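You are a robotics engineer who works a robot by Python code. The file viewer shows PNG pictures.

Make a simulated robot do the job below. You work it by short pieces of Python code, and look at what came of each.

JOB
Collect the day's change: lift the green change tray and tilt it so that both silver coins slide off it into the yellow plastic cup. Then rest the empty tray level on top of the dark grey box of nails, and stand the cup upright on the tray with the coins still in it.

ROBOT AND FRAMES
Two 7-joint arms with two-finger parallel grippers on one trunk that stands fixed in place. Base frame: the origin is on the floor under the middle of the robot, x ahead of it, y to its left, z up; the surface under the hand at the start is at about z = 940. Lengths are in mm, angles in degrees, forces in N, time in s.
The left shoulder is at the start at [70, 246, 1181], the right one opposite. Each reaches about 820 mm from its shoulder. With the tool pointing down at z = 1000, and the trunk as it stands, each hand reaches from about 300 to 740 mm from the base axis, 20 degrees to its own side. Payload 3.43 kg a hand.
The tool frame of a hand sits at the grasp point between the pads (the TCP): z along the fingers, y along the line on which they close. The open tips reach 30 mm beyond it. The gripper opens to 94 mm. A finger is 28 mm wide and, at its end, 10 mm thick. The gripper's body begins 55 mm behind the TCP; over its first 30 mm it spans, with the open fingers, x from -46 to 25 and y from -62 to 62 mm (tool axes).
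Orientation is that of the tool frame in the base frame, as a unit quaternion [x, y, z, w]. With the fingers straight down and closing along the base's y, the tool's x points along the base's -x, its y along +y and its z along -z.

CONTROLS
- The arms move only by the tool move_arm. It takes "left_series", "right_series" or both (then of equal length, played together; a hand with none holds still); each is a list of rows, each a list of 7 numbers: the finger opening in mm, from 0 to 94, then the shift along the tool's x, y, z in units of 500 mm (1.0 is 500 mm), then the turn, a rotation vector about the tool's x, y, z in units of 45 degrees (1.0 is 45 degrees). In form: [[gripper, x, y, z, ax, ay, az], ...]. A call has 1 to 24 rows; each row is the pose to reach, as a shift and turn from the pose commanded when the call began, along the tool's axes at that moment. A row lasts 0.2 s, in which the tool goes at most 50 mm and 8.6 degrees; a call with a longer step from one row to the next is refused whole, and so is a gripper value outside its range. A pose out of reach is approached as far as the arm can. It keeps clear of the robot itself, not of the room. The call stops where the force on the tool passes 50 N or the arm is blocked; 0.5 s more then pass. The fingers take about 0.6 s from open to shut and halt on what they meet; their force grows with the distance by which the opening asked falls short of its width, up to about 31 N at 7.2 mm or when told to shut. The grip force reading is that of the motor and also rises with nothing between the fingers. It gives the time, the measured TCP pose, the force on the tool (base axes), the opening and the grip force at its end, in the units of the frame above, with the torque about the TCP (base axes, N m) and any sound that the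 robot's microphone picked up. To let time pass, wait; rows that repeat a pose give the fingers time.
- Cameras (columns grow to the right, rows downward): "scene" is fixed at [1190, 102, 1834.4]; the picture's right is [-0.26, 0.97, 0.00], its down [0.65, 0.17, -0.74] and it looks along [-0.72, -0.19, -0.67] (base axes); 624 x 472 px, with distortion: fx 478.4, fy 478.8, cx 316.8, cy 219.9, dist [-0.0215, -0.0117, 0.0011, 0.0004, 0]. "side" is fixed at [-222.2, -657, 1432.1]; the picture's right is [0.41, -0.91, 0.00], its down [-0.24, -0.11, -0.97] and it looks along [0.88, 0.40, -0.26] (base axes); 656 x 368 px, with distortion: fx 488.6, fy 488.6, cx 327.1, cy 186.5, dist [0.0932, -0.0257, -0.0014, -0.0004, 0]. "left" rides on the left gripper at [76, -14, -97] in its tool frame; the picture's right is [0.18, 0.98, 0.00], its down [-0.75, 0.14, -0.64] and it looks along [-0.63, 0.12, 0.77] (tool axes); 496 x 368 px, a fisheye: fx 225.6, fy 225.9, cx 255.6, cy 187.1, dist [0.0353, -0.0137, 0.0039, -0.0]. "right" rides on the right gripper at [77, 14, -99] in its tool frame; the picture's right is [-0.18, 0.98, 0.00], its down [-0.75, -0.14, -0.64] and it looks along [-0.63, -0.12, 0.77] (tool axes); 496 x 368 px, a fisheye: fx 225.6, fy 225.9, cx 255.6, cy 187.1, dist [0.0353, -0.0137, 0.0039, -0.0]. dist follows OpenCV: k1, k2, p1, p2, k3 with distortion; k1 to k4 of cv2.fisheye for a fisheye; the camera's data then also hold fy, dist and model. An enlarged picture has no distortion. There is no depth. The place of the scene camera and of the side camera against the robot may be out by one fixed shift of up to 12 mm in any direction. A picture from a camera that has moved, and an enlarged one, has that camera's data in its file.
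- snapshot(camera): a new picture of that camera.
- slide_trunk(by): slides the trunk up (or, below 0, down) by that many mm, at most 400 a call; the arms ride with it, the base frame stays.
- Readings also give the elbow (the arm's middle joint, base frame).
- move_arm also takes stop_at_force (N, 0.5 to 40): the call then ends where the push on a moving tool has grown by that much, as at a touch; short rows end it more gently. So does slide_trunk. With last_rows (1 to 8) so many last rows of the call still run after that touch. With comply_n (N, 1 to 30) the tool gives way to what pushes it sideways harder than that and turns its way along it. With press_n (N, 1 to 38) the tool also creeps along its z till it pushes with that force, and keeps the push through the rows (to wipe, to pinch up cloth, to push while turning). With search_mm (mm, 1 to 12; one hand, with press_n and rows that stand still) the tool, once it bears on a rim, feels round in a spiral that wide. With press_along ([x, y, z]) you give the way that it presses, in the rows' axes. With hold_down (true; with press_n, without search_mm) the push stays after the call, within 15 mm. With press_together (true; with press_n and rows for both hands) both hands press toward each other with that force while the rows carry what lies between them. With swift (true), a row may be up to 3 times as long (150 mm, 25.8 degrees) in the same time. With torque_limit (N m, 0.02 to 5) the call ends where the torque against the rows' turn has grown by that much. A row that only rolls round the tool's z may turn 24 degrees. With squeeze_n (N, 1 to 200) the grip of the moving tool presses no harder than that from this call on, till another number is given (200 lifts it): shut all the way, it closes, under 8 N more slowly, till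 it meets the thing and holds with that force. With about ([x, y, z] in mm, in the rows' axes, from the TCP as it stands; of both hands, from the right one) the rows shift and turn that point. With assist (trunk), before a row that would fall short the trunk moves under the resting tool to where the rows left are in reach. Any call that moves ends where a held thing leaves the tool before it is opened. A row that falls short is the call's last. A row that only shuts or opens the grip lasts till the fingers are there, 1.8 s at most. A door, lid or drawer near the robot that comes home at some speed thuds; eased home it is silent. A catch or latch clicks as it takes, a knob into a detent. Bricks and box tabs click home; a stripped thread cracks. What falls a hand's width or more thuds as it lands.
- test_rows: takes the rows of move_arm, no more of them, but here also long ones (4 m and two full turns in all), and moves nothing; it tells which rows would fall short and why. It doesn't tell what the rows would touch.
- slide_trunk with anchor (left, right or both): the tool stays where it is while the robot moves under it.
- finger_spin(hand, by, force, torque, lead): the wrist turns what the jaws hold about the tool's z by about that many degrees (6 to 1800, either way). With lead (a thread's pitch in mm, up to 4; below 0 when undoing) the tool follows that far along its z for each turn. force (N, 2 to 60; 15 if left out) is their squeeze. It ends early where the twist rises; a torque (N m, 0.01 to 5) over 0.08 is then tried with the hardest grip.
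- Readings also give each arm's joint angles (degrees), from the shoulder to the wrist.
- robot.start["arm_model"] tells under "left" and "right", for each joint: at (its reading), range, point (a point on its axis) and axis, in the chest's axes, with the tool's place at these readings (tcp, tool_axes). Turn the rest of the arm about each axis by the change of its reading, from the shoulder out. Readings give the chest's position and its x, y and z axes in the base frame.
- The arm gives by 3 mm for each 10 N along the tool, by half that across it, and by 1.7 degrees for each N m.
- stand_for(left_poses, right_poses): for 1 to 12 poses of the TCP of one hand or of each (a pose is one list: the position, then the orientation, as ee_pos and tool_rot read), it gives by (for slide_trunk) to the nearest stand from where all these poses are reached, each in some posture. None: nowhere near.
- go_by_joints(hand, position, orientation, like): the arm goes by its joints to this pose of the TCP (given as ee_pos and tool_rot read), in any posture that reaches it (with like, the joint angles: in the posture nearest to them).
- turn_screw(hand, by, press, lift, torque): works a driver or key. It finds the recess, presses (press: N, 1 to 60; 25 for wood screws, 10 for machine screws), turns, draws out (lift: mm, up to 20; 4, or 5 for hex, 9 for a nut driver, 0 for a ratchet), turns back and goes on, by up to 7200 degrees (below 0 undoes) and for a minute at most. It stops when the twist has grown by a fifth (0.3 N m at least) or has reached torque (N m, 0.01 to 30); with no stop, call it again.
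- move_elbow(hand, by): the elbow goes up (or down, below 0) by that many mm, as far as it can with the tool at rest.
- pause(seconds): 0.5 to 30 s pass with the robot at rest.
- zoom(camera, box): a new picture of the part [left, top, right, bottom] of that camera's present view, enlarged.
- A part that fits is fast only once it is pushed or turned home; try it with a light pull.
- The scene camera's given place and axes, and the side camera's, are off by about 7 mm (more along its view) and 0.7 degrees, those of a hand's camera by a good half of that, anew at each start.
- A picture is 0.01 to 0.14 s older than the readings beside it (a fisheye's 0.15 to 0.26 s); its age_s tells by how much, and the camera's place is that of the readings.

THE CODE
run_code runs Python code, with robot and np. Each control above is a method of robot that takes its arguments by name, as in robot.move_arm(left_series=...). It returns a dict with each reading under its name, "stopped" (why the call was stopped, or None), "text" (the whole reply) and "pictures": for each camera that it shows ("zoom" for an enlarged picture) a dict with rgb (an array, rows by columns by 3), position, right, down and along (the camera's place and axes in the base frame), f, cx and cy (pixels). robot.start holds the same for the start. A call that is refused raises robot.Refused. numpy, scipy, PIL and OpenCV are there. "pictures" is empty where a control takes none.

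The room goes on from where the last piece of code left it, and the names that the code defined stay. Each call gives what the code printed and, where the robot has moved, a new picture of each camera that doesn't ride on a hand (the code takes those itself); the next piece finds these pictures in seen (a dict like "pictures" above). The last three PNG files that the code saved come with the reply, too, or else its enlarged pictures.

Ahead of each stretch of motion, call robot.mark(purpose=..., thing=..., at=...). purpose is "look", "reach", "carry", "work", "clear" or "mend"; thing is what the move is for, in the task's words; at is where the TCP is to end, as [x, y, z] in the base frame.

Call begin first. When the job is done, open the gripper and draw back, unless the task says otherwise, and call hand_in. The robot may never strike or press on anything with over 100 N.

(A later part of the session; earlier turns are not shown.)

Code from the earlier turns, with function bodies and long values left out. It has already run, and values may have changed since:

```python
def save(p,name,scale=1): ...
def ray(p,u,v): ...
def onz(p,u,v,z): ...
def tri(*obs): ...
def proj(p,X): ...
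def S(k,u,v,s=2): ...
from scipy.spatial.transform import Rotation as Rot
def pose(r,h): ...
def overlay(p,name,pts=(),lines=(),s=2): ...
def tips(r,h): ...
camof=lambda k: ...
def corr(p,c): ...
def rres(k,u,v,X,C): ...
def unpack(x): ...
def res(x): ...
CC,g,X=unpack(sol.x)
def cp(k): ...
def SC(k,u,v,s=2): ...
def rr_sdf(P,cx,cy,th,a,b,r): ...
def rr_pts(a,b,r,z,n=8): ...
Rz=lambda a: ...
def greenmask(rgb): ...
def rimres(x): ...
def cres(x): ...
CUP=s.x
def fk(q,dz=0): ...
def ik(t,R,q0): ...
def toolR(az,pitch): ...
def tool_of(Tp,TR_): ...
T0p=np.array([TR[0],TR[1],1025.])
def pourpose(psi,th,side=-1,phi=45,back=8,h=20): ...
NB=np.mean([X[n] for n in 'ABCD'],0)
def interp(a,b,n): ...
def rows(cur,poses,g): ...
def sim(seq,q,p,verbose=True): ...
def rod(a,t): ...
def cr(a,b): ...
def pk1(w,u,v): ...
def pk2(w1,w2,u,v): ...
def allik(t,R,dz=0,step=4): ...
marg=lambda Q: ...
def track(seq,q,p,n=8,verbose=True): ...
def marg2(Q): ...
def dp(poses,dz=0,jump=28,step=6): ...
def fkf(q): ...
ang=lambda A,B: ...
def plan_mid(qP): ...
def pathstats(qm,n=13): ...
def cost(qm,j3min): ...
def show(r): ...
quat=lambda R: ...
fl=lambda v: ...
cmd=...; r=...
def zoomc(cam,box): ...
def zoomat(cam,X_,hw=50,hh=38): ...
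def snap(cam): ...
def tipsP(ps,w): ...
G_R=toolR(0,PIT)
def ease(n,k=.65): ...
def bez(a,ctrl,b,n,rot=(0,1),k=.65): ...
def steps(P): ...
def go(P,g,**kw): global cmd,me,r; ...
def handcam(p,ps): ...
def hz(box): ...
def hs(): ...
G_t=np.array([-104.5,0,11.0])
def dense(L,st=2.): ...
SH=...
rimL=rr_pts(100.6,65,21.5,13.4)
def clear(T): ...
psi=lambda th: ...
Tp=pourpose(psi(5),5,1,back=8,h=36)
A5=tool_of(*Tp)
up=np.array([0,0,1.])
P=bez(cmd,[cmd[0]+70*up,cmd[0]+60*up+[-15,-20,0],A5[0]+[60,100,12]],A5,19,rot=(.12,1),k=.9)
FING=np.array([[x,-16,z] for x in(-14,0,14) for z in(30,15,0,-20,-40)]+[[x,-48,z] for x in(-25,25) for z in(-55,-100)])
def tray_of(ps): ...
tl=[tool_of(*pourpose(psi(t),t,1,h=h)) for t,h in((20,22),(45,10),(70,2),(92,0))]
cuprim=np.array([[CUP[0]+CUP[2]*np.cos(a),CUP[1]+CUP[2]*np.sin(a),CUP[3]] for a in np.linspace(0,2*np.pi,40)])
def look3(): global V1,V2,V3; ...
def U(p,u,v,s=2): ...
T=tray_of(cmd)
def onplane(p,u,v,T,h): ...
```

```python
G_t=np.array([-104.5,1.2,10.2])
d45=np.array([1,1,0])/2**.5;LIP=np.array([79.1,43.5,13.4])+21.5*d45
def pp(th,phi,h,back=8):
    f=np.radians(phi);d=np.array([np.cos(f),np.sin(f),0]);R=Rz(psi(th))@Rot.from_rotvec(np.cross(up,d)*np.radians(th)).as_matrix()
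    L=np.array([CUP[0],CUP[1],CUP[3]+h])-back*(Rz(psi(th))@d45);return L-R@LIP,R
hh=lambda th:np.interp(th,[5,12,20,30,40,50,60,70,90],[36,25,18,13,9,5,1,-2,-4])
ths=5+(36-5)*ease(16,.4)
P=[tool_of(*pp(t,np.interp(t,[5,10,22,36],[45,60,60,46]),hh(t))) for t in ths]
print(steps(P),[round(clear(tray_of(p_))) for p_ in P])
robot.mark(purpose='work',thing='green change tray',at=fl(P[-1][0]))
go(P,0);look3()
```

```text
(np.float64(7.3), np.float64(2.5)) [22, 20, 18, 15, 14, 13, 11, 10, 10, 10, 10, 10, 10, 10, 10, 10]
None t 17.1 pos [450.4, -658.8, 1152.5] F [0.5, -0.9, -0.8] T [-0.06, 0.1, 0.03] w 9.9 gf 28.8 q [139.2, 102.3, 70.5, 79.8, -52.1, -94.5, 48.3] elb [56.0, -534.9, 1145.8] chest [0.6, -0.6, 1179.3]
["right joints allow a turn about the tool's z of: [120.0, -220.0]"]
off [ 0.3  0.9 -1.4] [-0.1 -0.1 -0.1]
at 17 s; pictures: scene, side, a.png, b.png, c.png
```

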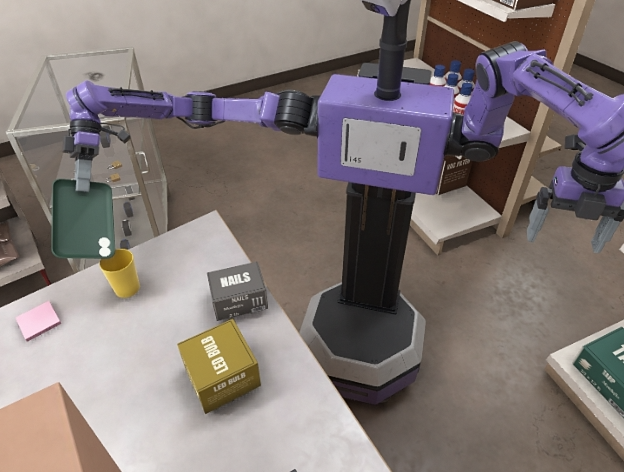

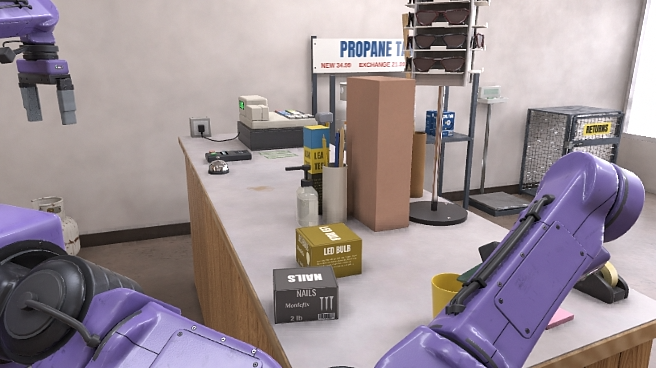

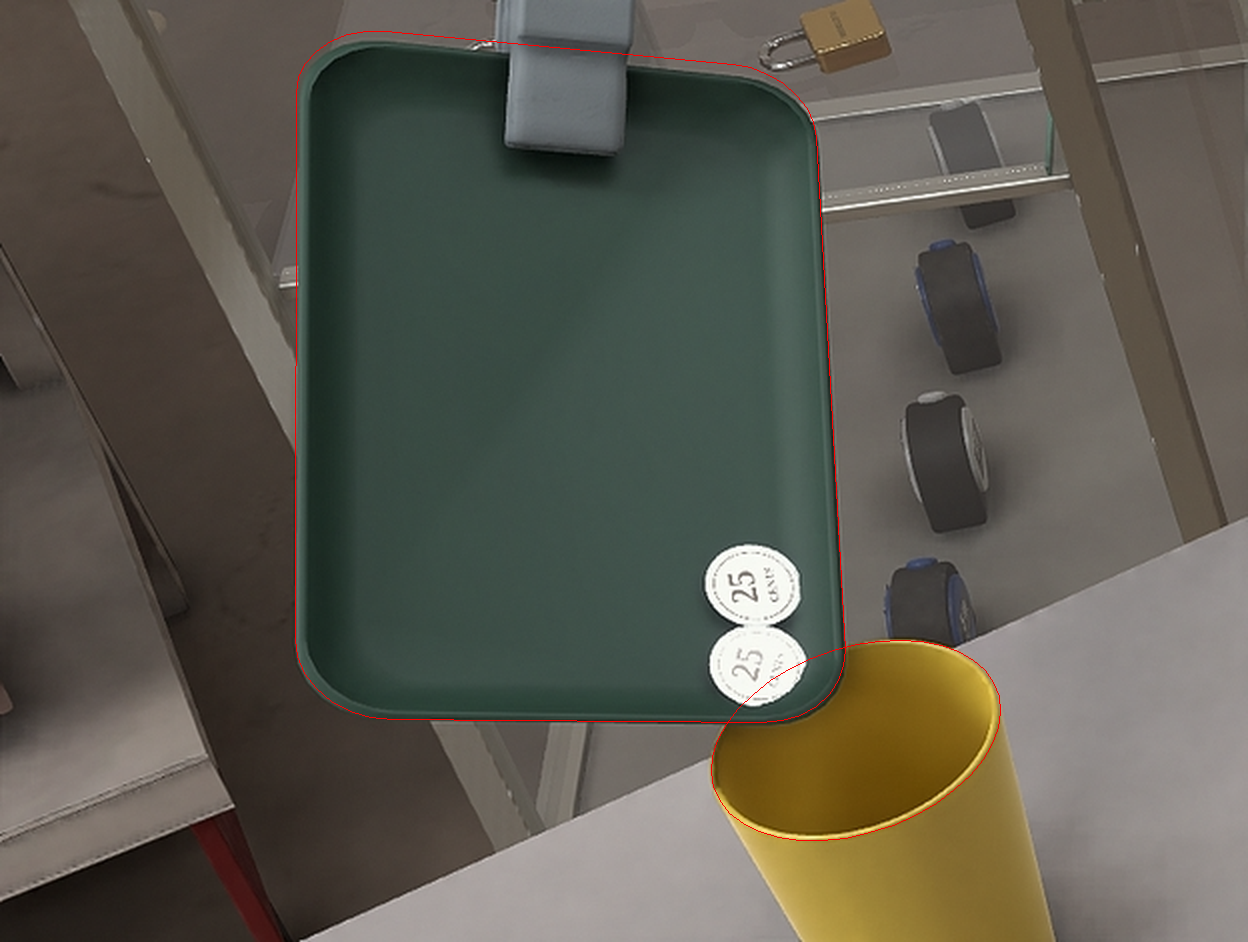

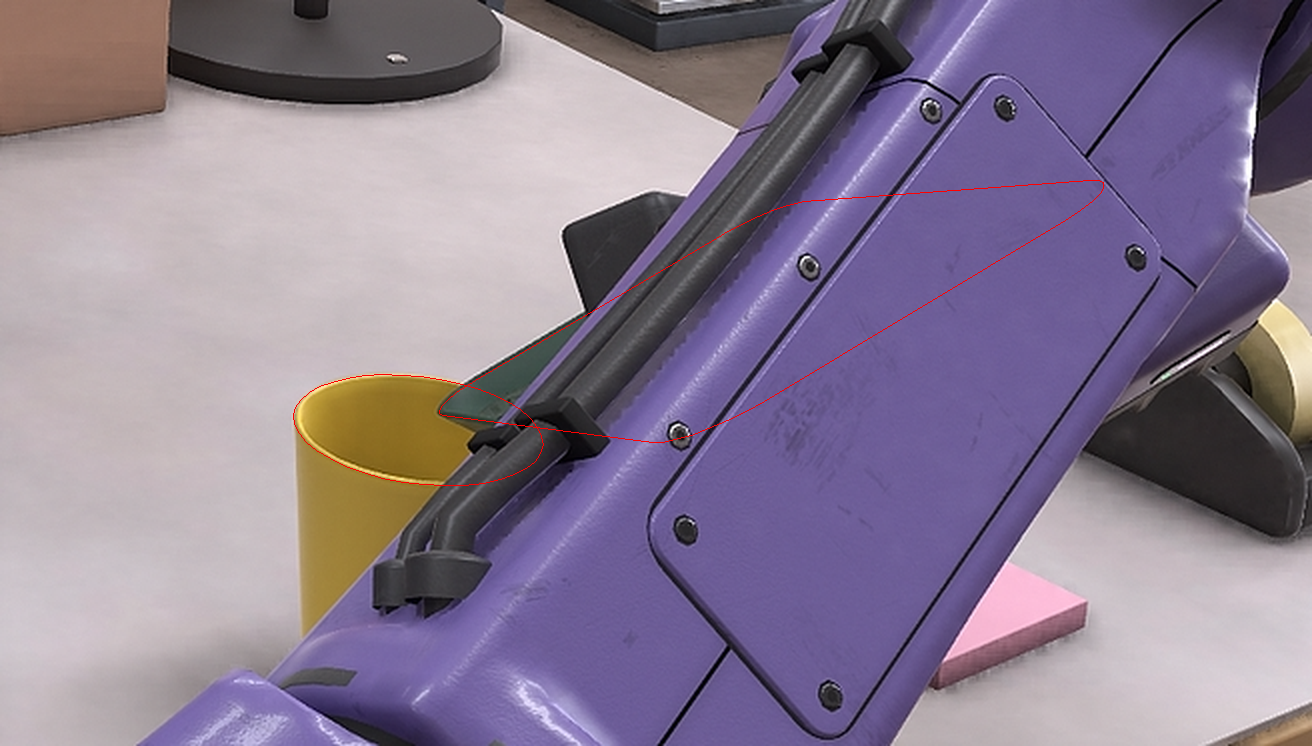

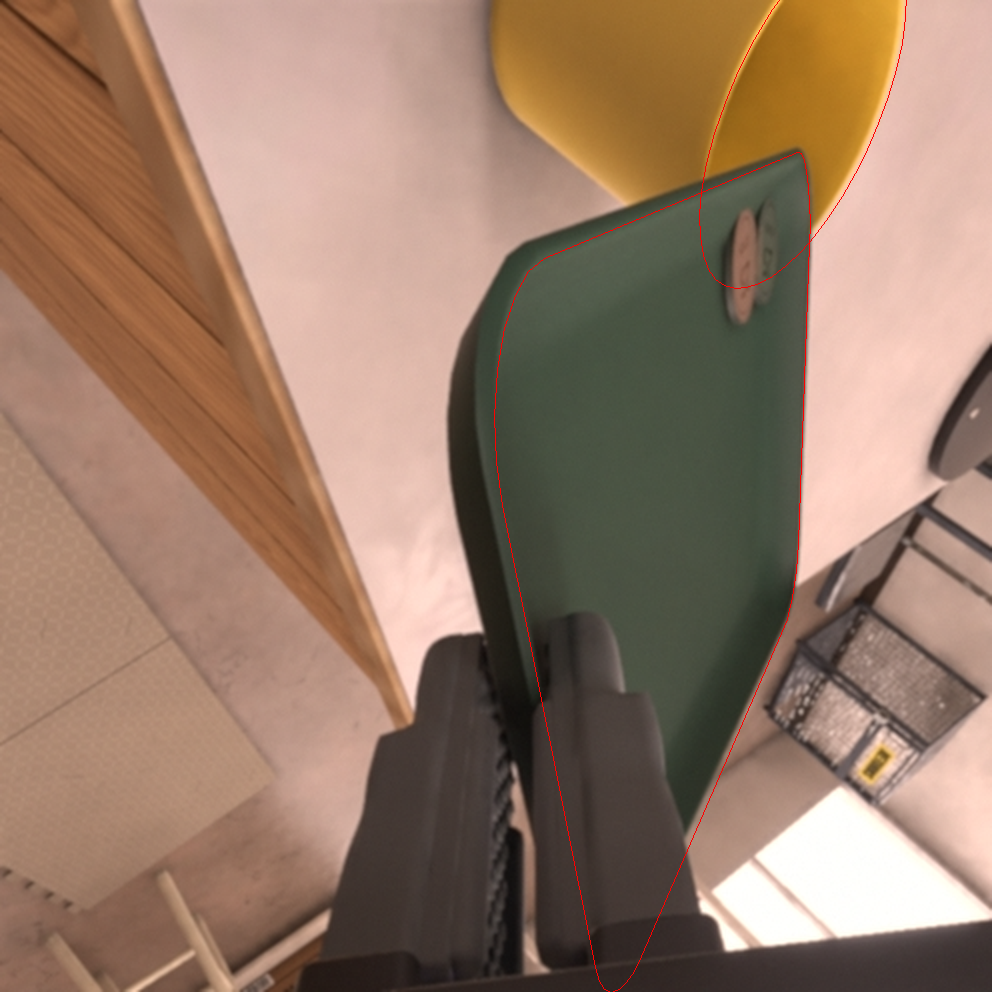

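```python
ths=36+(70-36)*ease(16,.4)
P=[tool_of(*pp(t,np.interp(t,[36,48],[46,41]),hh(t),back=7)) for t in ths]
print(steps(P),[round(clear(tray_of(p_))) for p_ in P])
print(robot.test_rows(right_series=rows(cmd,P,0))['text'])
robot.mark(purpose='work',thing='silver coins into the yellow plastic cup',at=fl(P[-1][0]))
go(P,0);look3()
save(hs(),'b.png',2);save(hz([235,15,345,115]),'c.png',2)
```

```text
(np.float64(8.2), np.float64(2.6)) [11, 11, 10, 10, 10, 10, 10, 10, 10, 10, 10, 11, 11, 11, 11, 12]
every row is in reach
None t 20.9 pos [480.5, -584.0, 1213.8] F [-0.4, 0.4, -1.0] T [0.02, 0.06, 0.02] w 9.9 gf 28.9 q [138.1, 92.0, 73.5, 97.0, -71.7, -106.1, 59.9] elb [89.1, -535.7, 1187.8] chest [0.5, -0.8, 1179.3]
["right joints allow a turn about the tool's z of: [110.0, -230.0]", 'heard: thud']
off [-0.7  0.4  0.1] [0.  0.2 0.1]
at 21 s; pictures: scene, side, a.png, b.png, c.png
```

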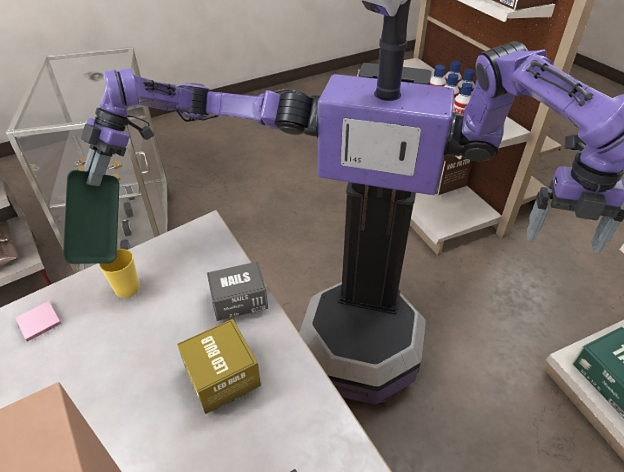

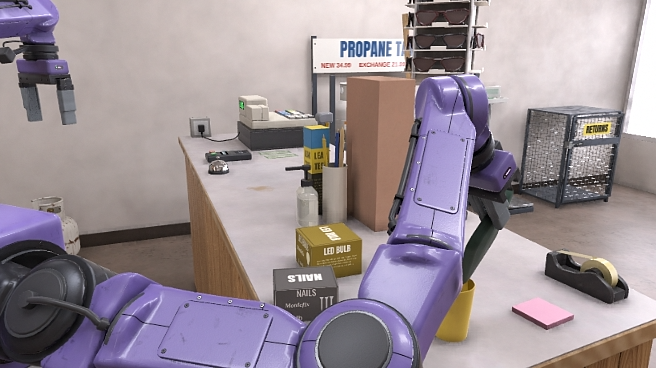

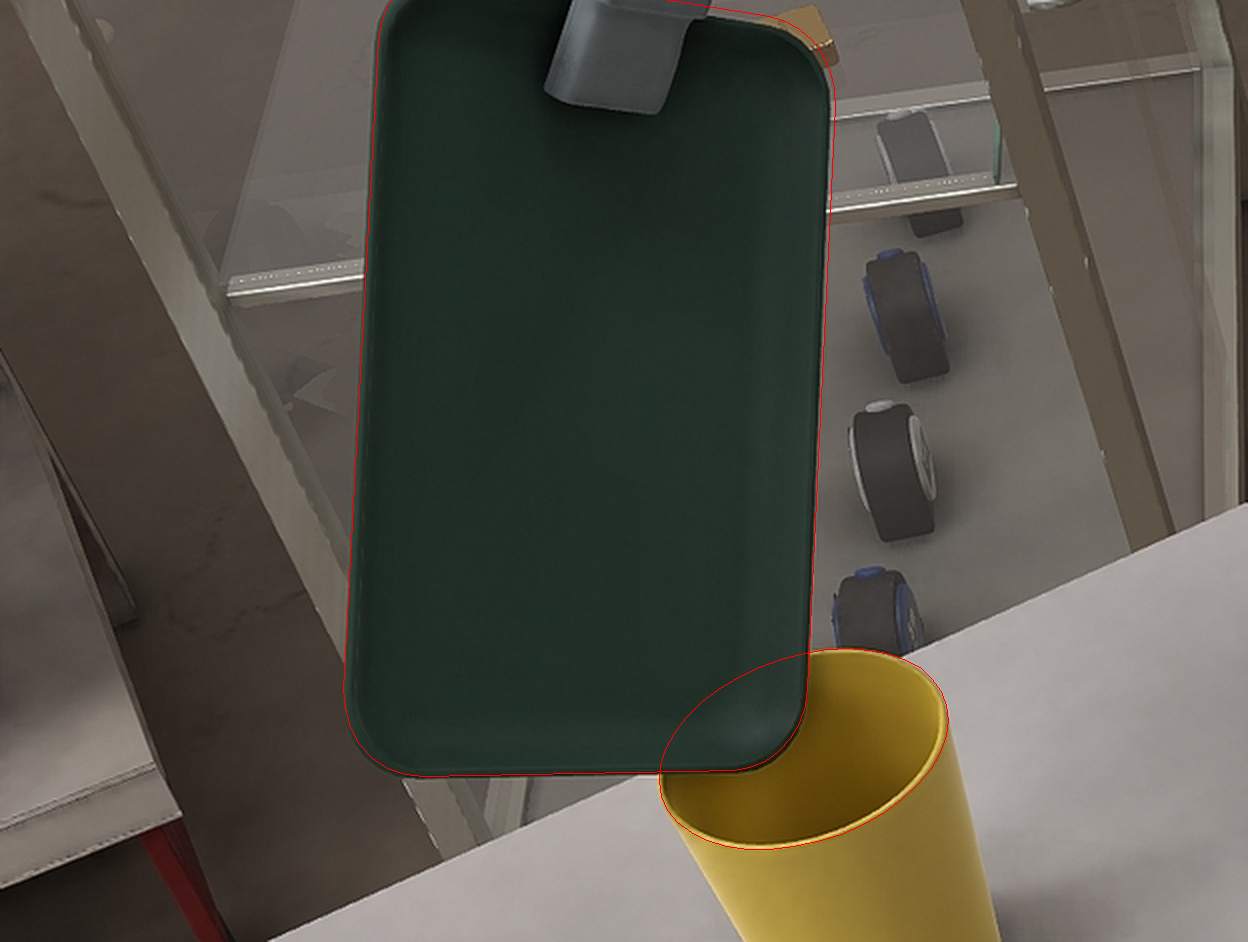

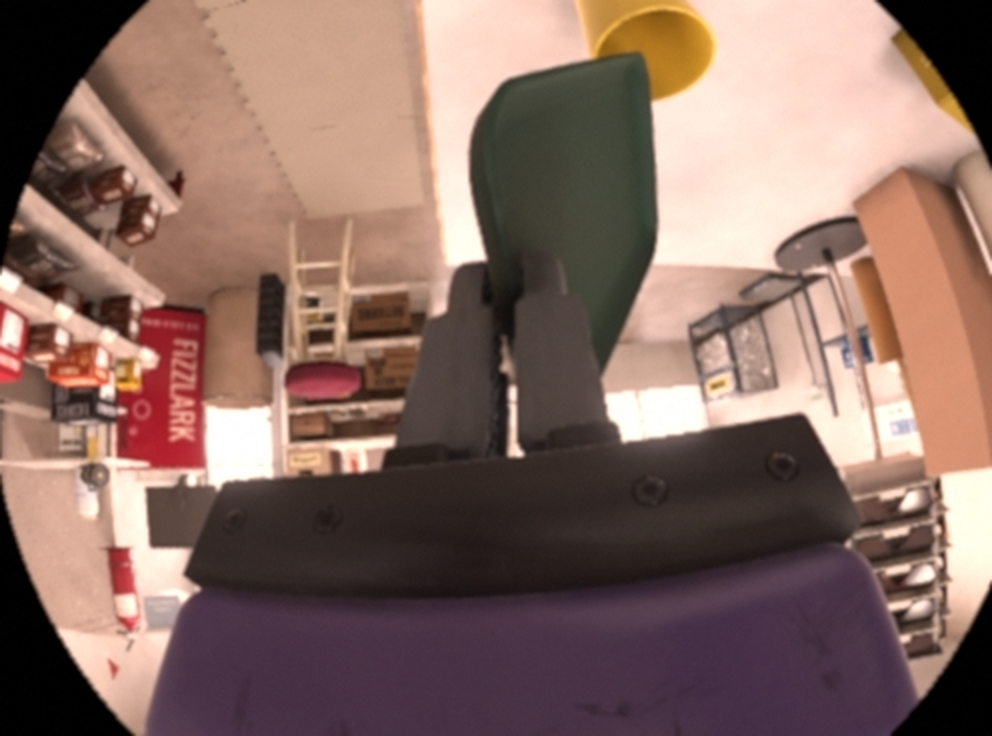

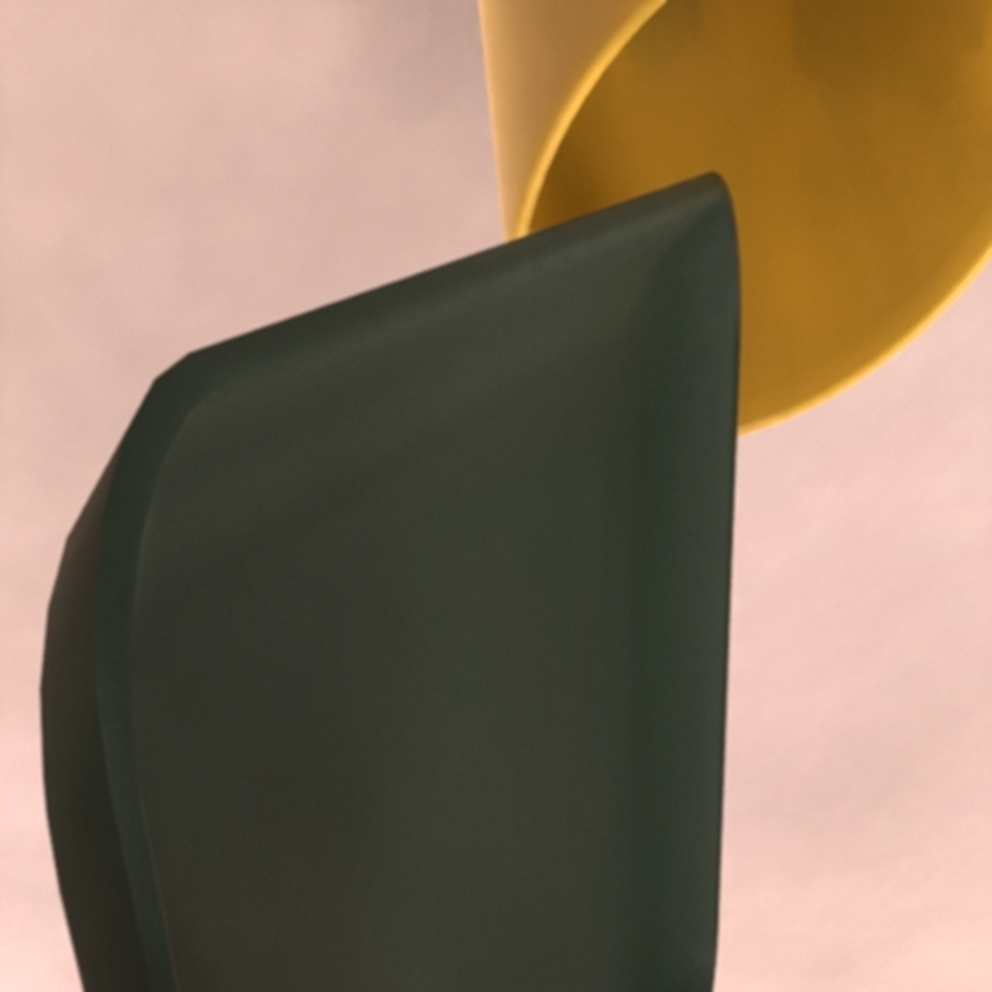

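```python
G_t=np.array([-104.5,0.3,11.8]);G_R=toolR(0,25.3)
NAZ=32.1
PL=tool_of(NB-1.0*Rz(NAZ)[:,0],Rz(NAZ));HOV=(PL[0]+9*up,PL[1])
def boxd(W,c,az,hx,hy,top):
    q=np.abs((W-np.r_[c[:2],0])@Rz(az))[:,:2]-[hx,hy];q=np.c_[q,W[:,2]-top]
    return (np.linalg.norm(np.maximum(q,0),axis=1)+np.minimum(q.max(1),0)).min()
def cupd(W):
    rad=np.linalg.norm(W[:,:2]-CUP[:2],axis=1);return np.hypot(np.maximum(rad-37,0),np.maximum(W[:,2]-CUP[3],0)).min()
P=bez(cmd,[cmd[0]+[0,10,25],cmd[0]+[0,120,0],HOV[0]+[-5,-10,110],HOV[0]+60*up],HOV,18,rot=(0,.72),k=.85)
print(steps(P))
for p_ in P:
    T=tray_of(p_);W=T[0]+SH@T[1].T;Hn=p_[0]+FING@p_[1].T
    print(p_[0],'cup',round(clear(T)),round(cupd(Hn)),'bulb',round(boxd(W,T0p,45.1,59.3,59.3,1025)),'nails',round(boxd(W,NB,NAZ,44.6,59.6,1009.8)),round(boxd(Hn,NB,NAZ,44.6,59.6,1009.8)))
BK=(PL[0]-45*PL[1][:,2]-15*PL[1][:,0],PL[1])
CG=(np.array([CUP[0],CUP[1],CUP[3]-12]),toolR(NAZ,90));CA=(CG[0]+90*up,CG[1]);CP=(np.array([NB[0],NB[1],CG[0][2]+72]),CG[1])
print(robot.test_rows(right_series=rows(cmd,P+[PL,BK,(BK[0]+[0,-30,70],toolR(NAZ,40)),CA,CG,CP],0))['text'])
q=np.array(r['right_joint angles'])
for p_ in P+[PL,BK]:
    q,e=ik(*p_,q);print(q.round())
```

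```text
(np.float64(29.4), np.float64(7.7))
[ 481.2 -580.6 1218.1] cup 18 167 bulb 274 nails 204 329
[ 480.9 -570.  1221.3] cup 19 166 bulb 258 nails 188 320
[ 480.2 -554.3 1221.3] cup 19 162 bulb 237 nails 166 305
[ 478.9 -535.  1218.4] cup 35 156 bulb 212 nails 140 285
[ 477.1 -512.8 1213.1] cup 65 150 bulb 187 nails 114 262
[ 474.8 -488.6 1205.5] cup 93 146 bulb 163 nails 95 237
[ 472.  -463.1 1195.8] cup 115 143 bulb 140 nails 85 211
[ 468.9 -437.  1184.2] cup 127 141 bulb 122 nails 83 185
[ 465.6 -411.1 1170.8] cup 134 143 bulb 110 nails 88 161
[ 462.3 -386.  1155.8] cup 138 152 bulb 104 nails 94 139
[ 459.1 -362.8 1139.1] cup 142 163 bulb 101 nails 100 120
[ 456.3 -342.5 1121. ] cup 143 176 bulb 95 nails 99 101
[ 454.2 -326.1 1101.6] cup 147 187 bulb 74 nails 80 82
[ 453.  -314.9 1081.8] cup 150 192 bulb 55 nails 60 63
[ 452.6 -308.9 1063.2] cup 152 196 bulb 39 nails 42 50
[ 452.6 -306.6 1047.7] cup 152 197 bulb 27 nails 26 42
[ 452.7 -306.1 1036.5] cup 152 197 bulb 19 nails 15 41
[ 452.7 -306.1 1030.6] cup 153 197 bulb 16 nails 9 41
every row is in reach
[ 138.   92.   74.   97.  -70. -106.   61.]
[ 139.   92.   74.   97.  -68. -107.   64.]
[ 139.   92.   74.   99.  -65. -107.   67.]
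[ 139.   93.   74.  101.  -63. -105.   71.]
[ 139.   95.   74.  104.  -60. -103.   75.]
[139.  97.  74. 108. -59. -99.  79.]
[138. 100.  73. 112. -58. -94.  83.]
[138. 103.  71. 116. -58. -87.  85.]
[138. 106.  69. 121. -60. -80.  88.]
[137. 110.  66. 126. -62. -72.  89.]
[137. 114.  62. 130. -65. -63.  90.]
[137. 118.  57. 133. -69. -55.  89.]
[135. 118.  54. 136. -74. -51.  90.]
[134. 119.  50. 137. -79. -48.  90.]
[134. 119.  47. 137. -83. -44.  89.]
[133. 120.  44. 137. -86. -42.  88.]
[133. 120.  42. 137. -87. -40.  86.]
[133. 120.  41. 137. -88. -40.  86.]
[133. 120.  39. 136. -88. -38.  84.]
[130. 130.  50. 137. -74. -49.  76.]
at 21 s; pictures: scene, side
```

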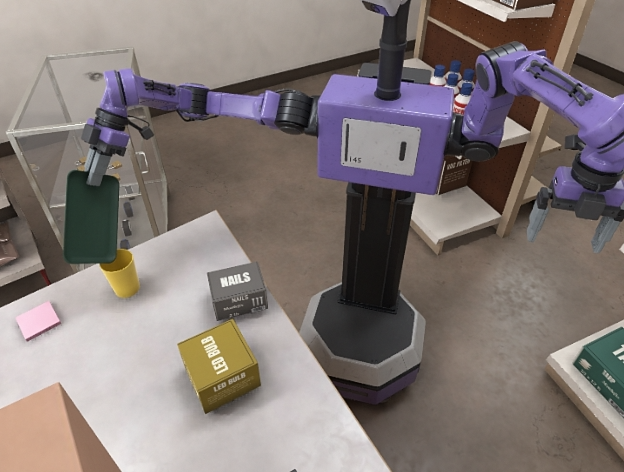

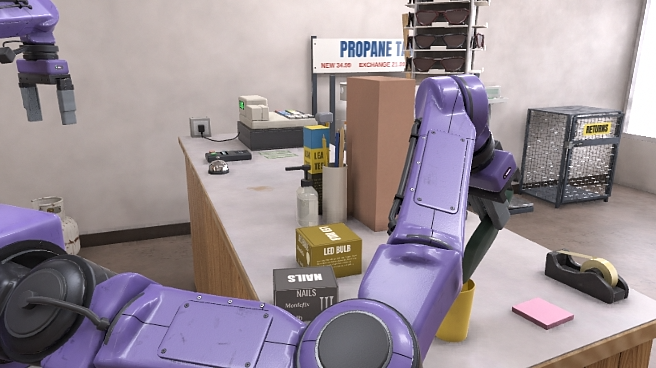

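```python
P=bez(cmd,[cmd[0]+[0,-5,45],cmd[0]+[0,110,0],HOV[0]+[-5,-10,100],HOV[0]+60*up],HOV,18,rot=(0,.75),k=.85)
print(steps(P),[round(clear(tray_of(p_))) for p_ in interp(cmd,P[0],2)+interp(P[0],P[1],2)+interp(P[1],P[2],2)+P[3:6]])
robot.mark(purpose='carry',thing='green change tray',at=fl(PL[0]))
go(P,0)
nbt=np.array([X[n] for n in 'ABCDA'])
def look4():
    global V1,V2,V3
    T=tray_of(cmd);rw=T[0]+rimL@T[1].T
    V1=zoomat('scene',NB,70,55);overlay(V1,'a.png',lines=[rw,nbt])
    V2=zoomat('side',NB,80,48);overlay(V2,'b.png',lines=[rw,nbt])
    V3=hz([150,10,350,230]);overlay(V3,'c.png',lines=[rw,nbt])
look4()
```

```text
(np.float64(29.9), np.float64(7.4)) [15, 19, 24, 26, 22, 24, 36, 62, 90]
None t 25.0 pos [453.6, -306.7, 1030.2] F [-0.1, 0.4, -1.8] T [-0.05, 0.05, 0.01] w 9.9 gf 28.8 q [133.8, 120.4, 40.2, 136.5, -88.0, -39.8, 85.6] elb [-8.7, -506.1, 1075.0] chest [0.3, 0.2, 1182.4]
["right joints allow a turn about the tool's z of: [80.0, -250.0]"]
off [ 0.9 -0.6 -0.4] [ 0.1 -0.1 -0.2]
at 25 s; pictures: scene, side, a.png, b.png, c.png
```

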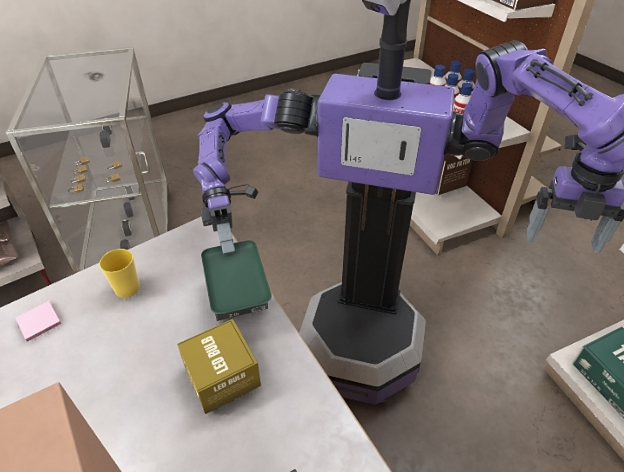

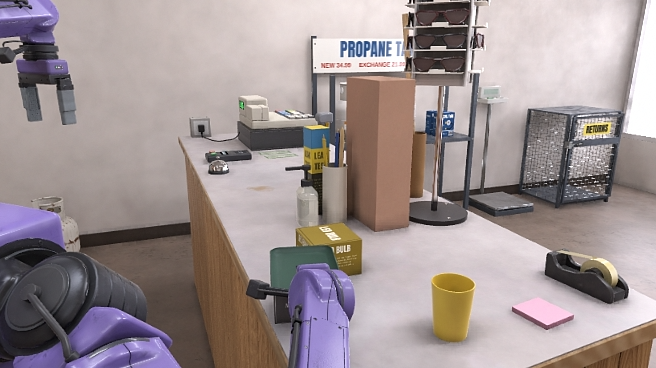

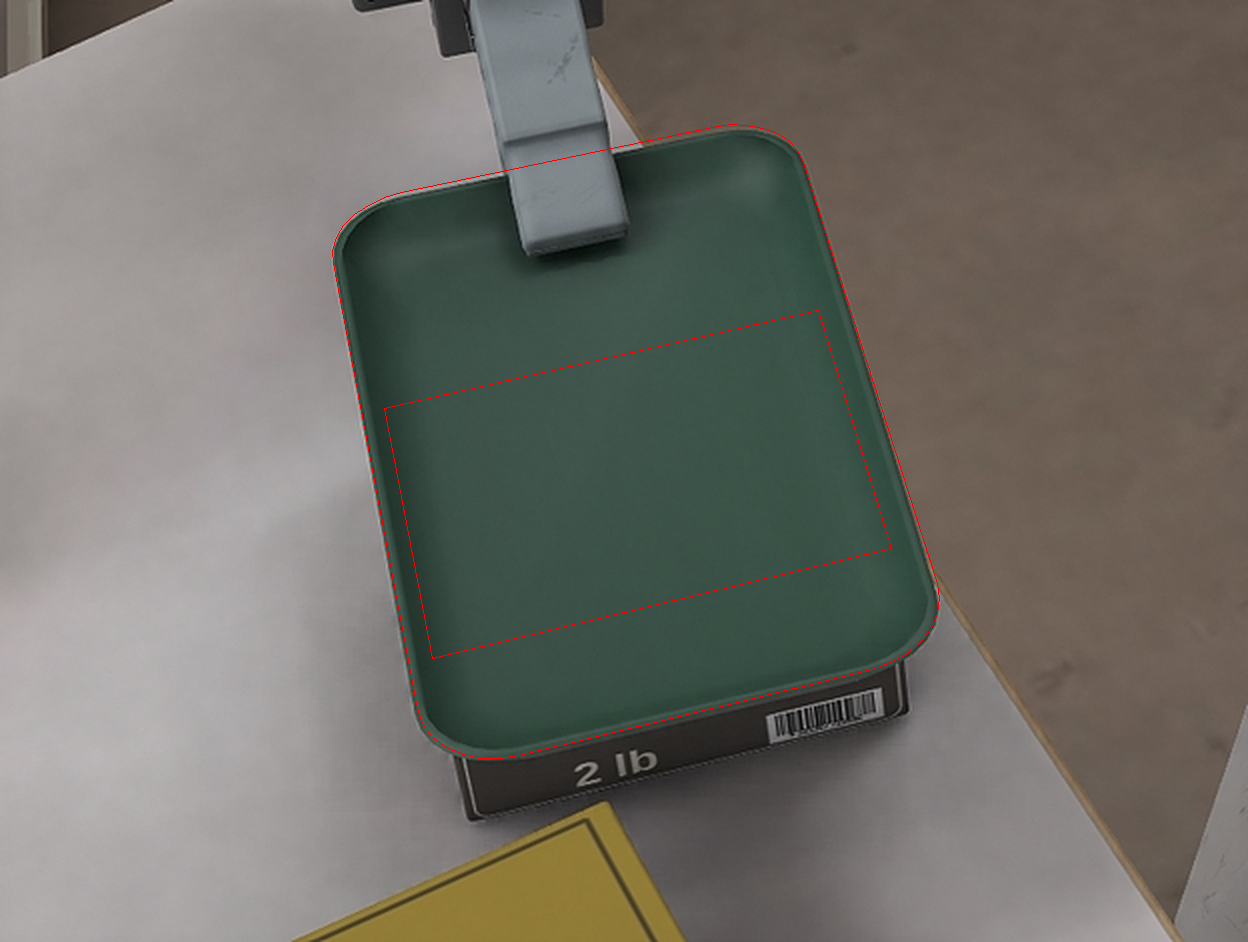

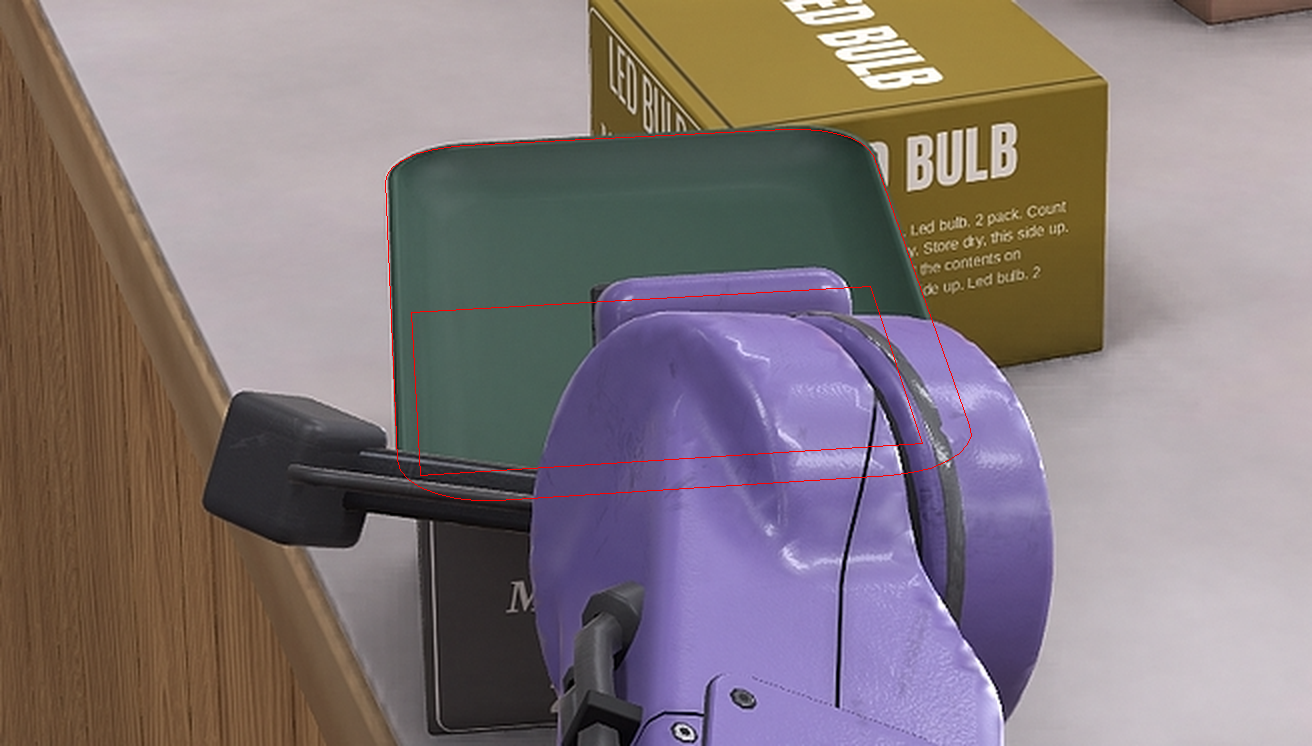

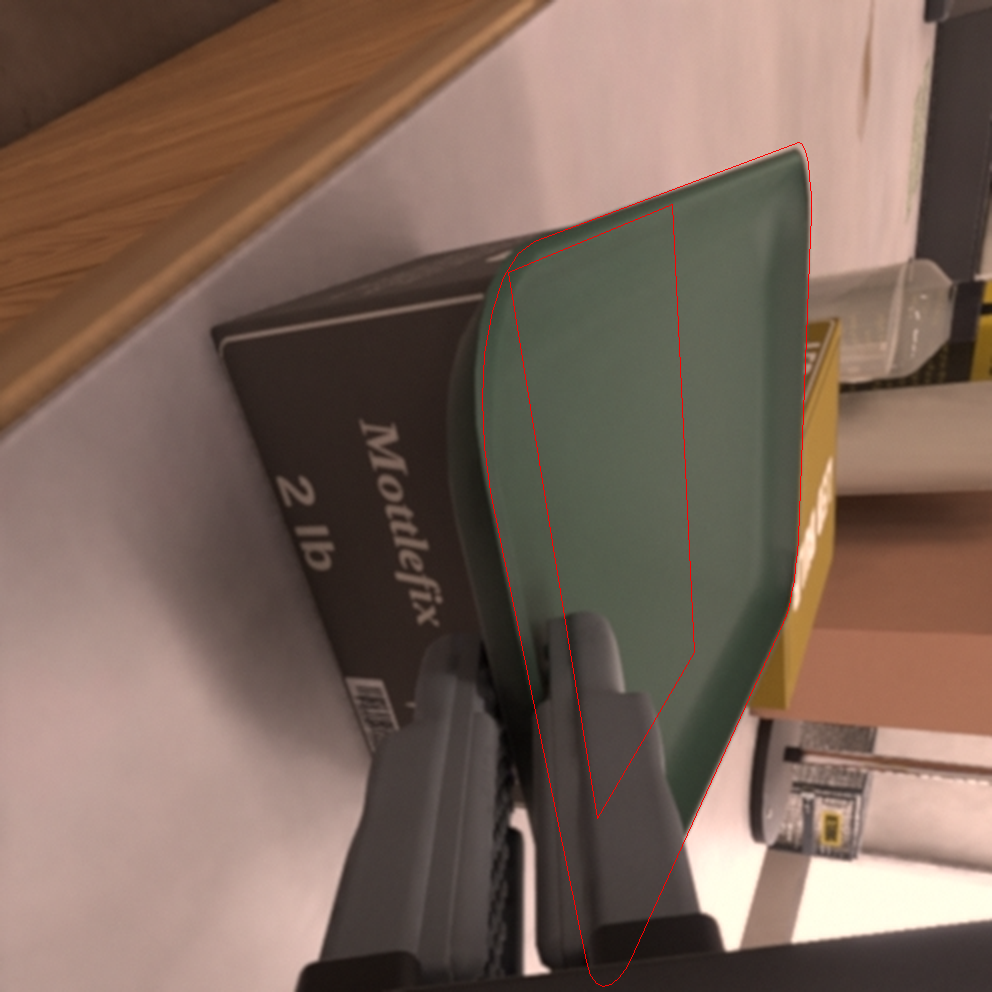

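```python
robot.mark(purpose='carry',thing='green change tray',at=fl(PL[0]))
go([(HOV[0]-d*up,HOV[1]) for d in(3,6,8,9.3,10.3)],0,stop_at_force=2.5)
look4()
```

```text
stopped in row 5 (right hand): the force on the tool changed by as much as was asked; the commanded pose now lies on the row's line, as far along as the tool got t 26.7 pos [451.5, -306.7, 1022.0] F [0.5, 0.1, 1.4] T [0.15, 0.01, 0.02] w 9.9 gf 28.6 q [133.4, 120.8, 39.0, 136.0, -88.3, -38.3, 83.8] elb [-11.4, -504.3, 1074.4] chest [0.1, 0.3, 1182.4]
["right joints allow a turn about the tool's z of: [80.0, -250.0]", "stopped in row 5 (right hand): the force on the tool changed by as much as was asked; the commanded pose now lies on the row's line, as far along as the tool got"]
off [-1.2 -0.6  1.7] [-0.3 -0.1 -0.1]
at 27 s; pictures: scene, side, a.png, b.png, c.png
```

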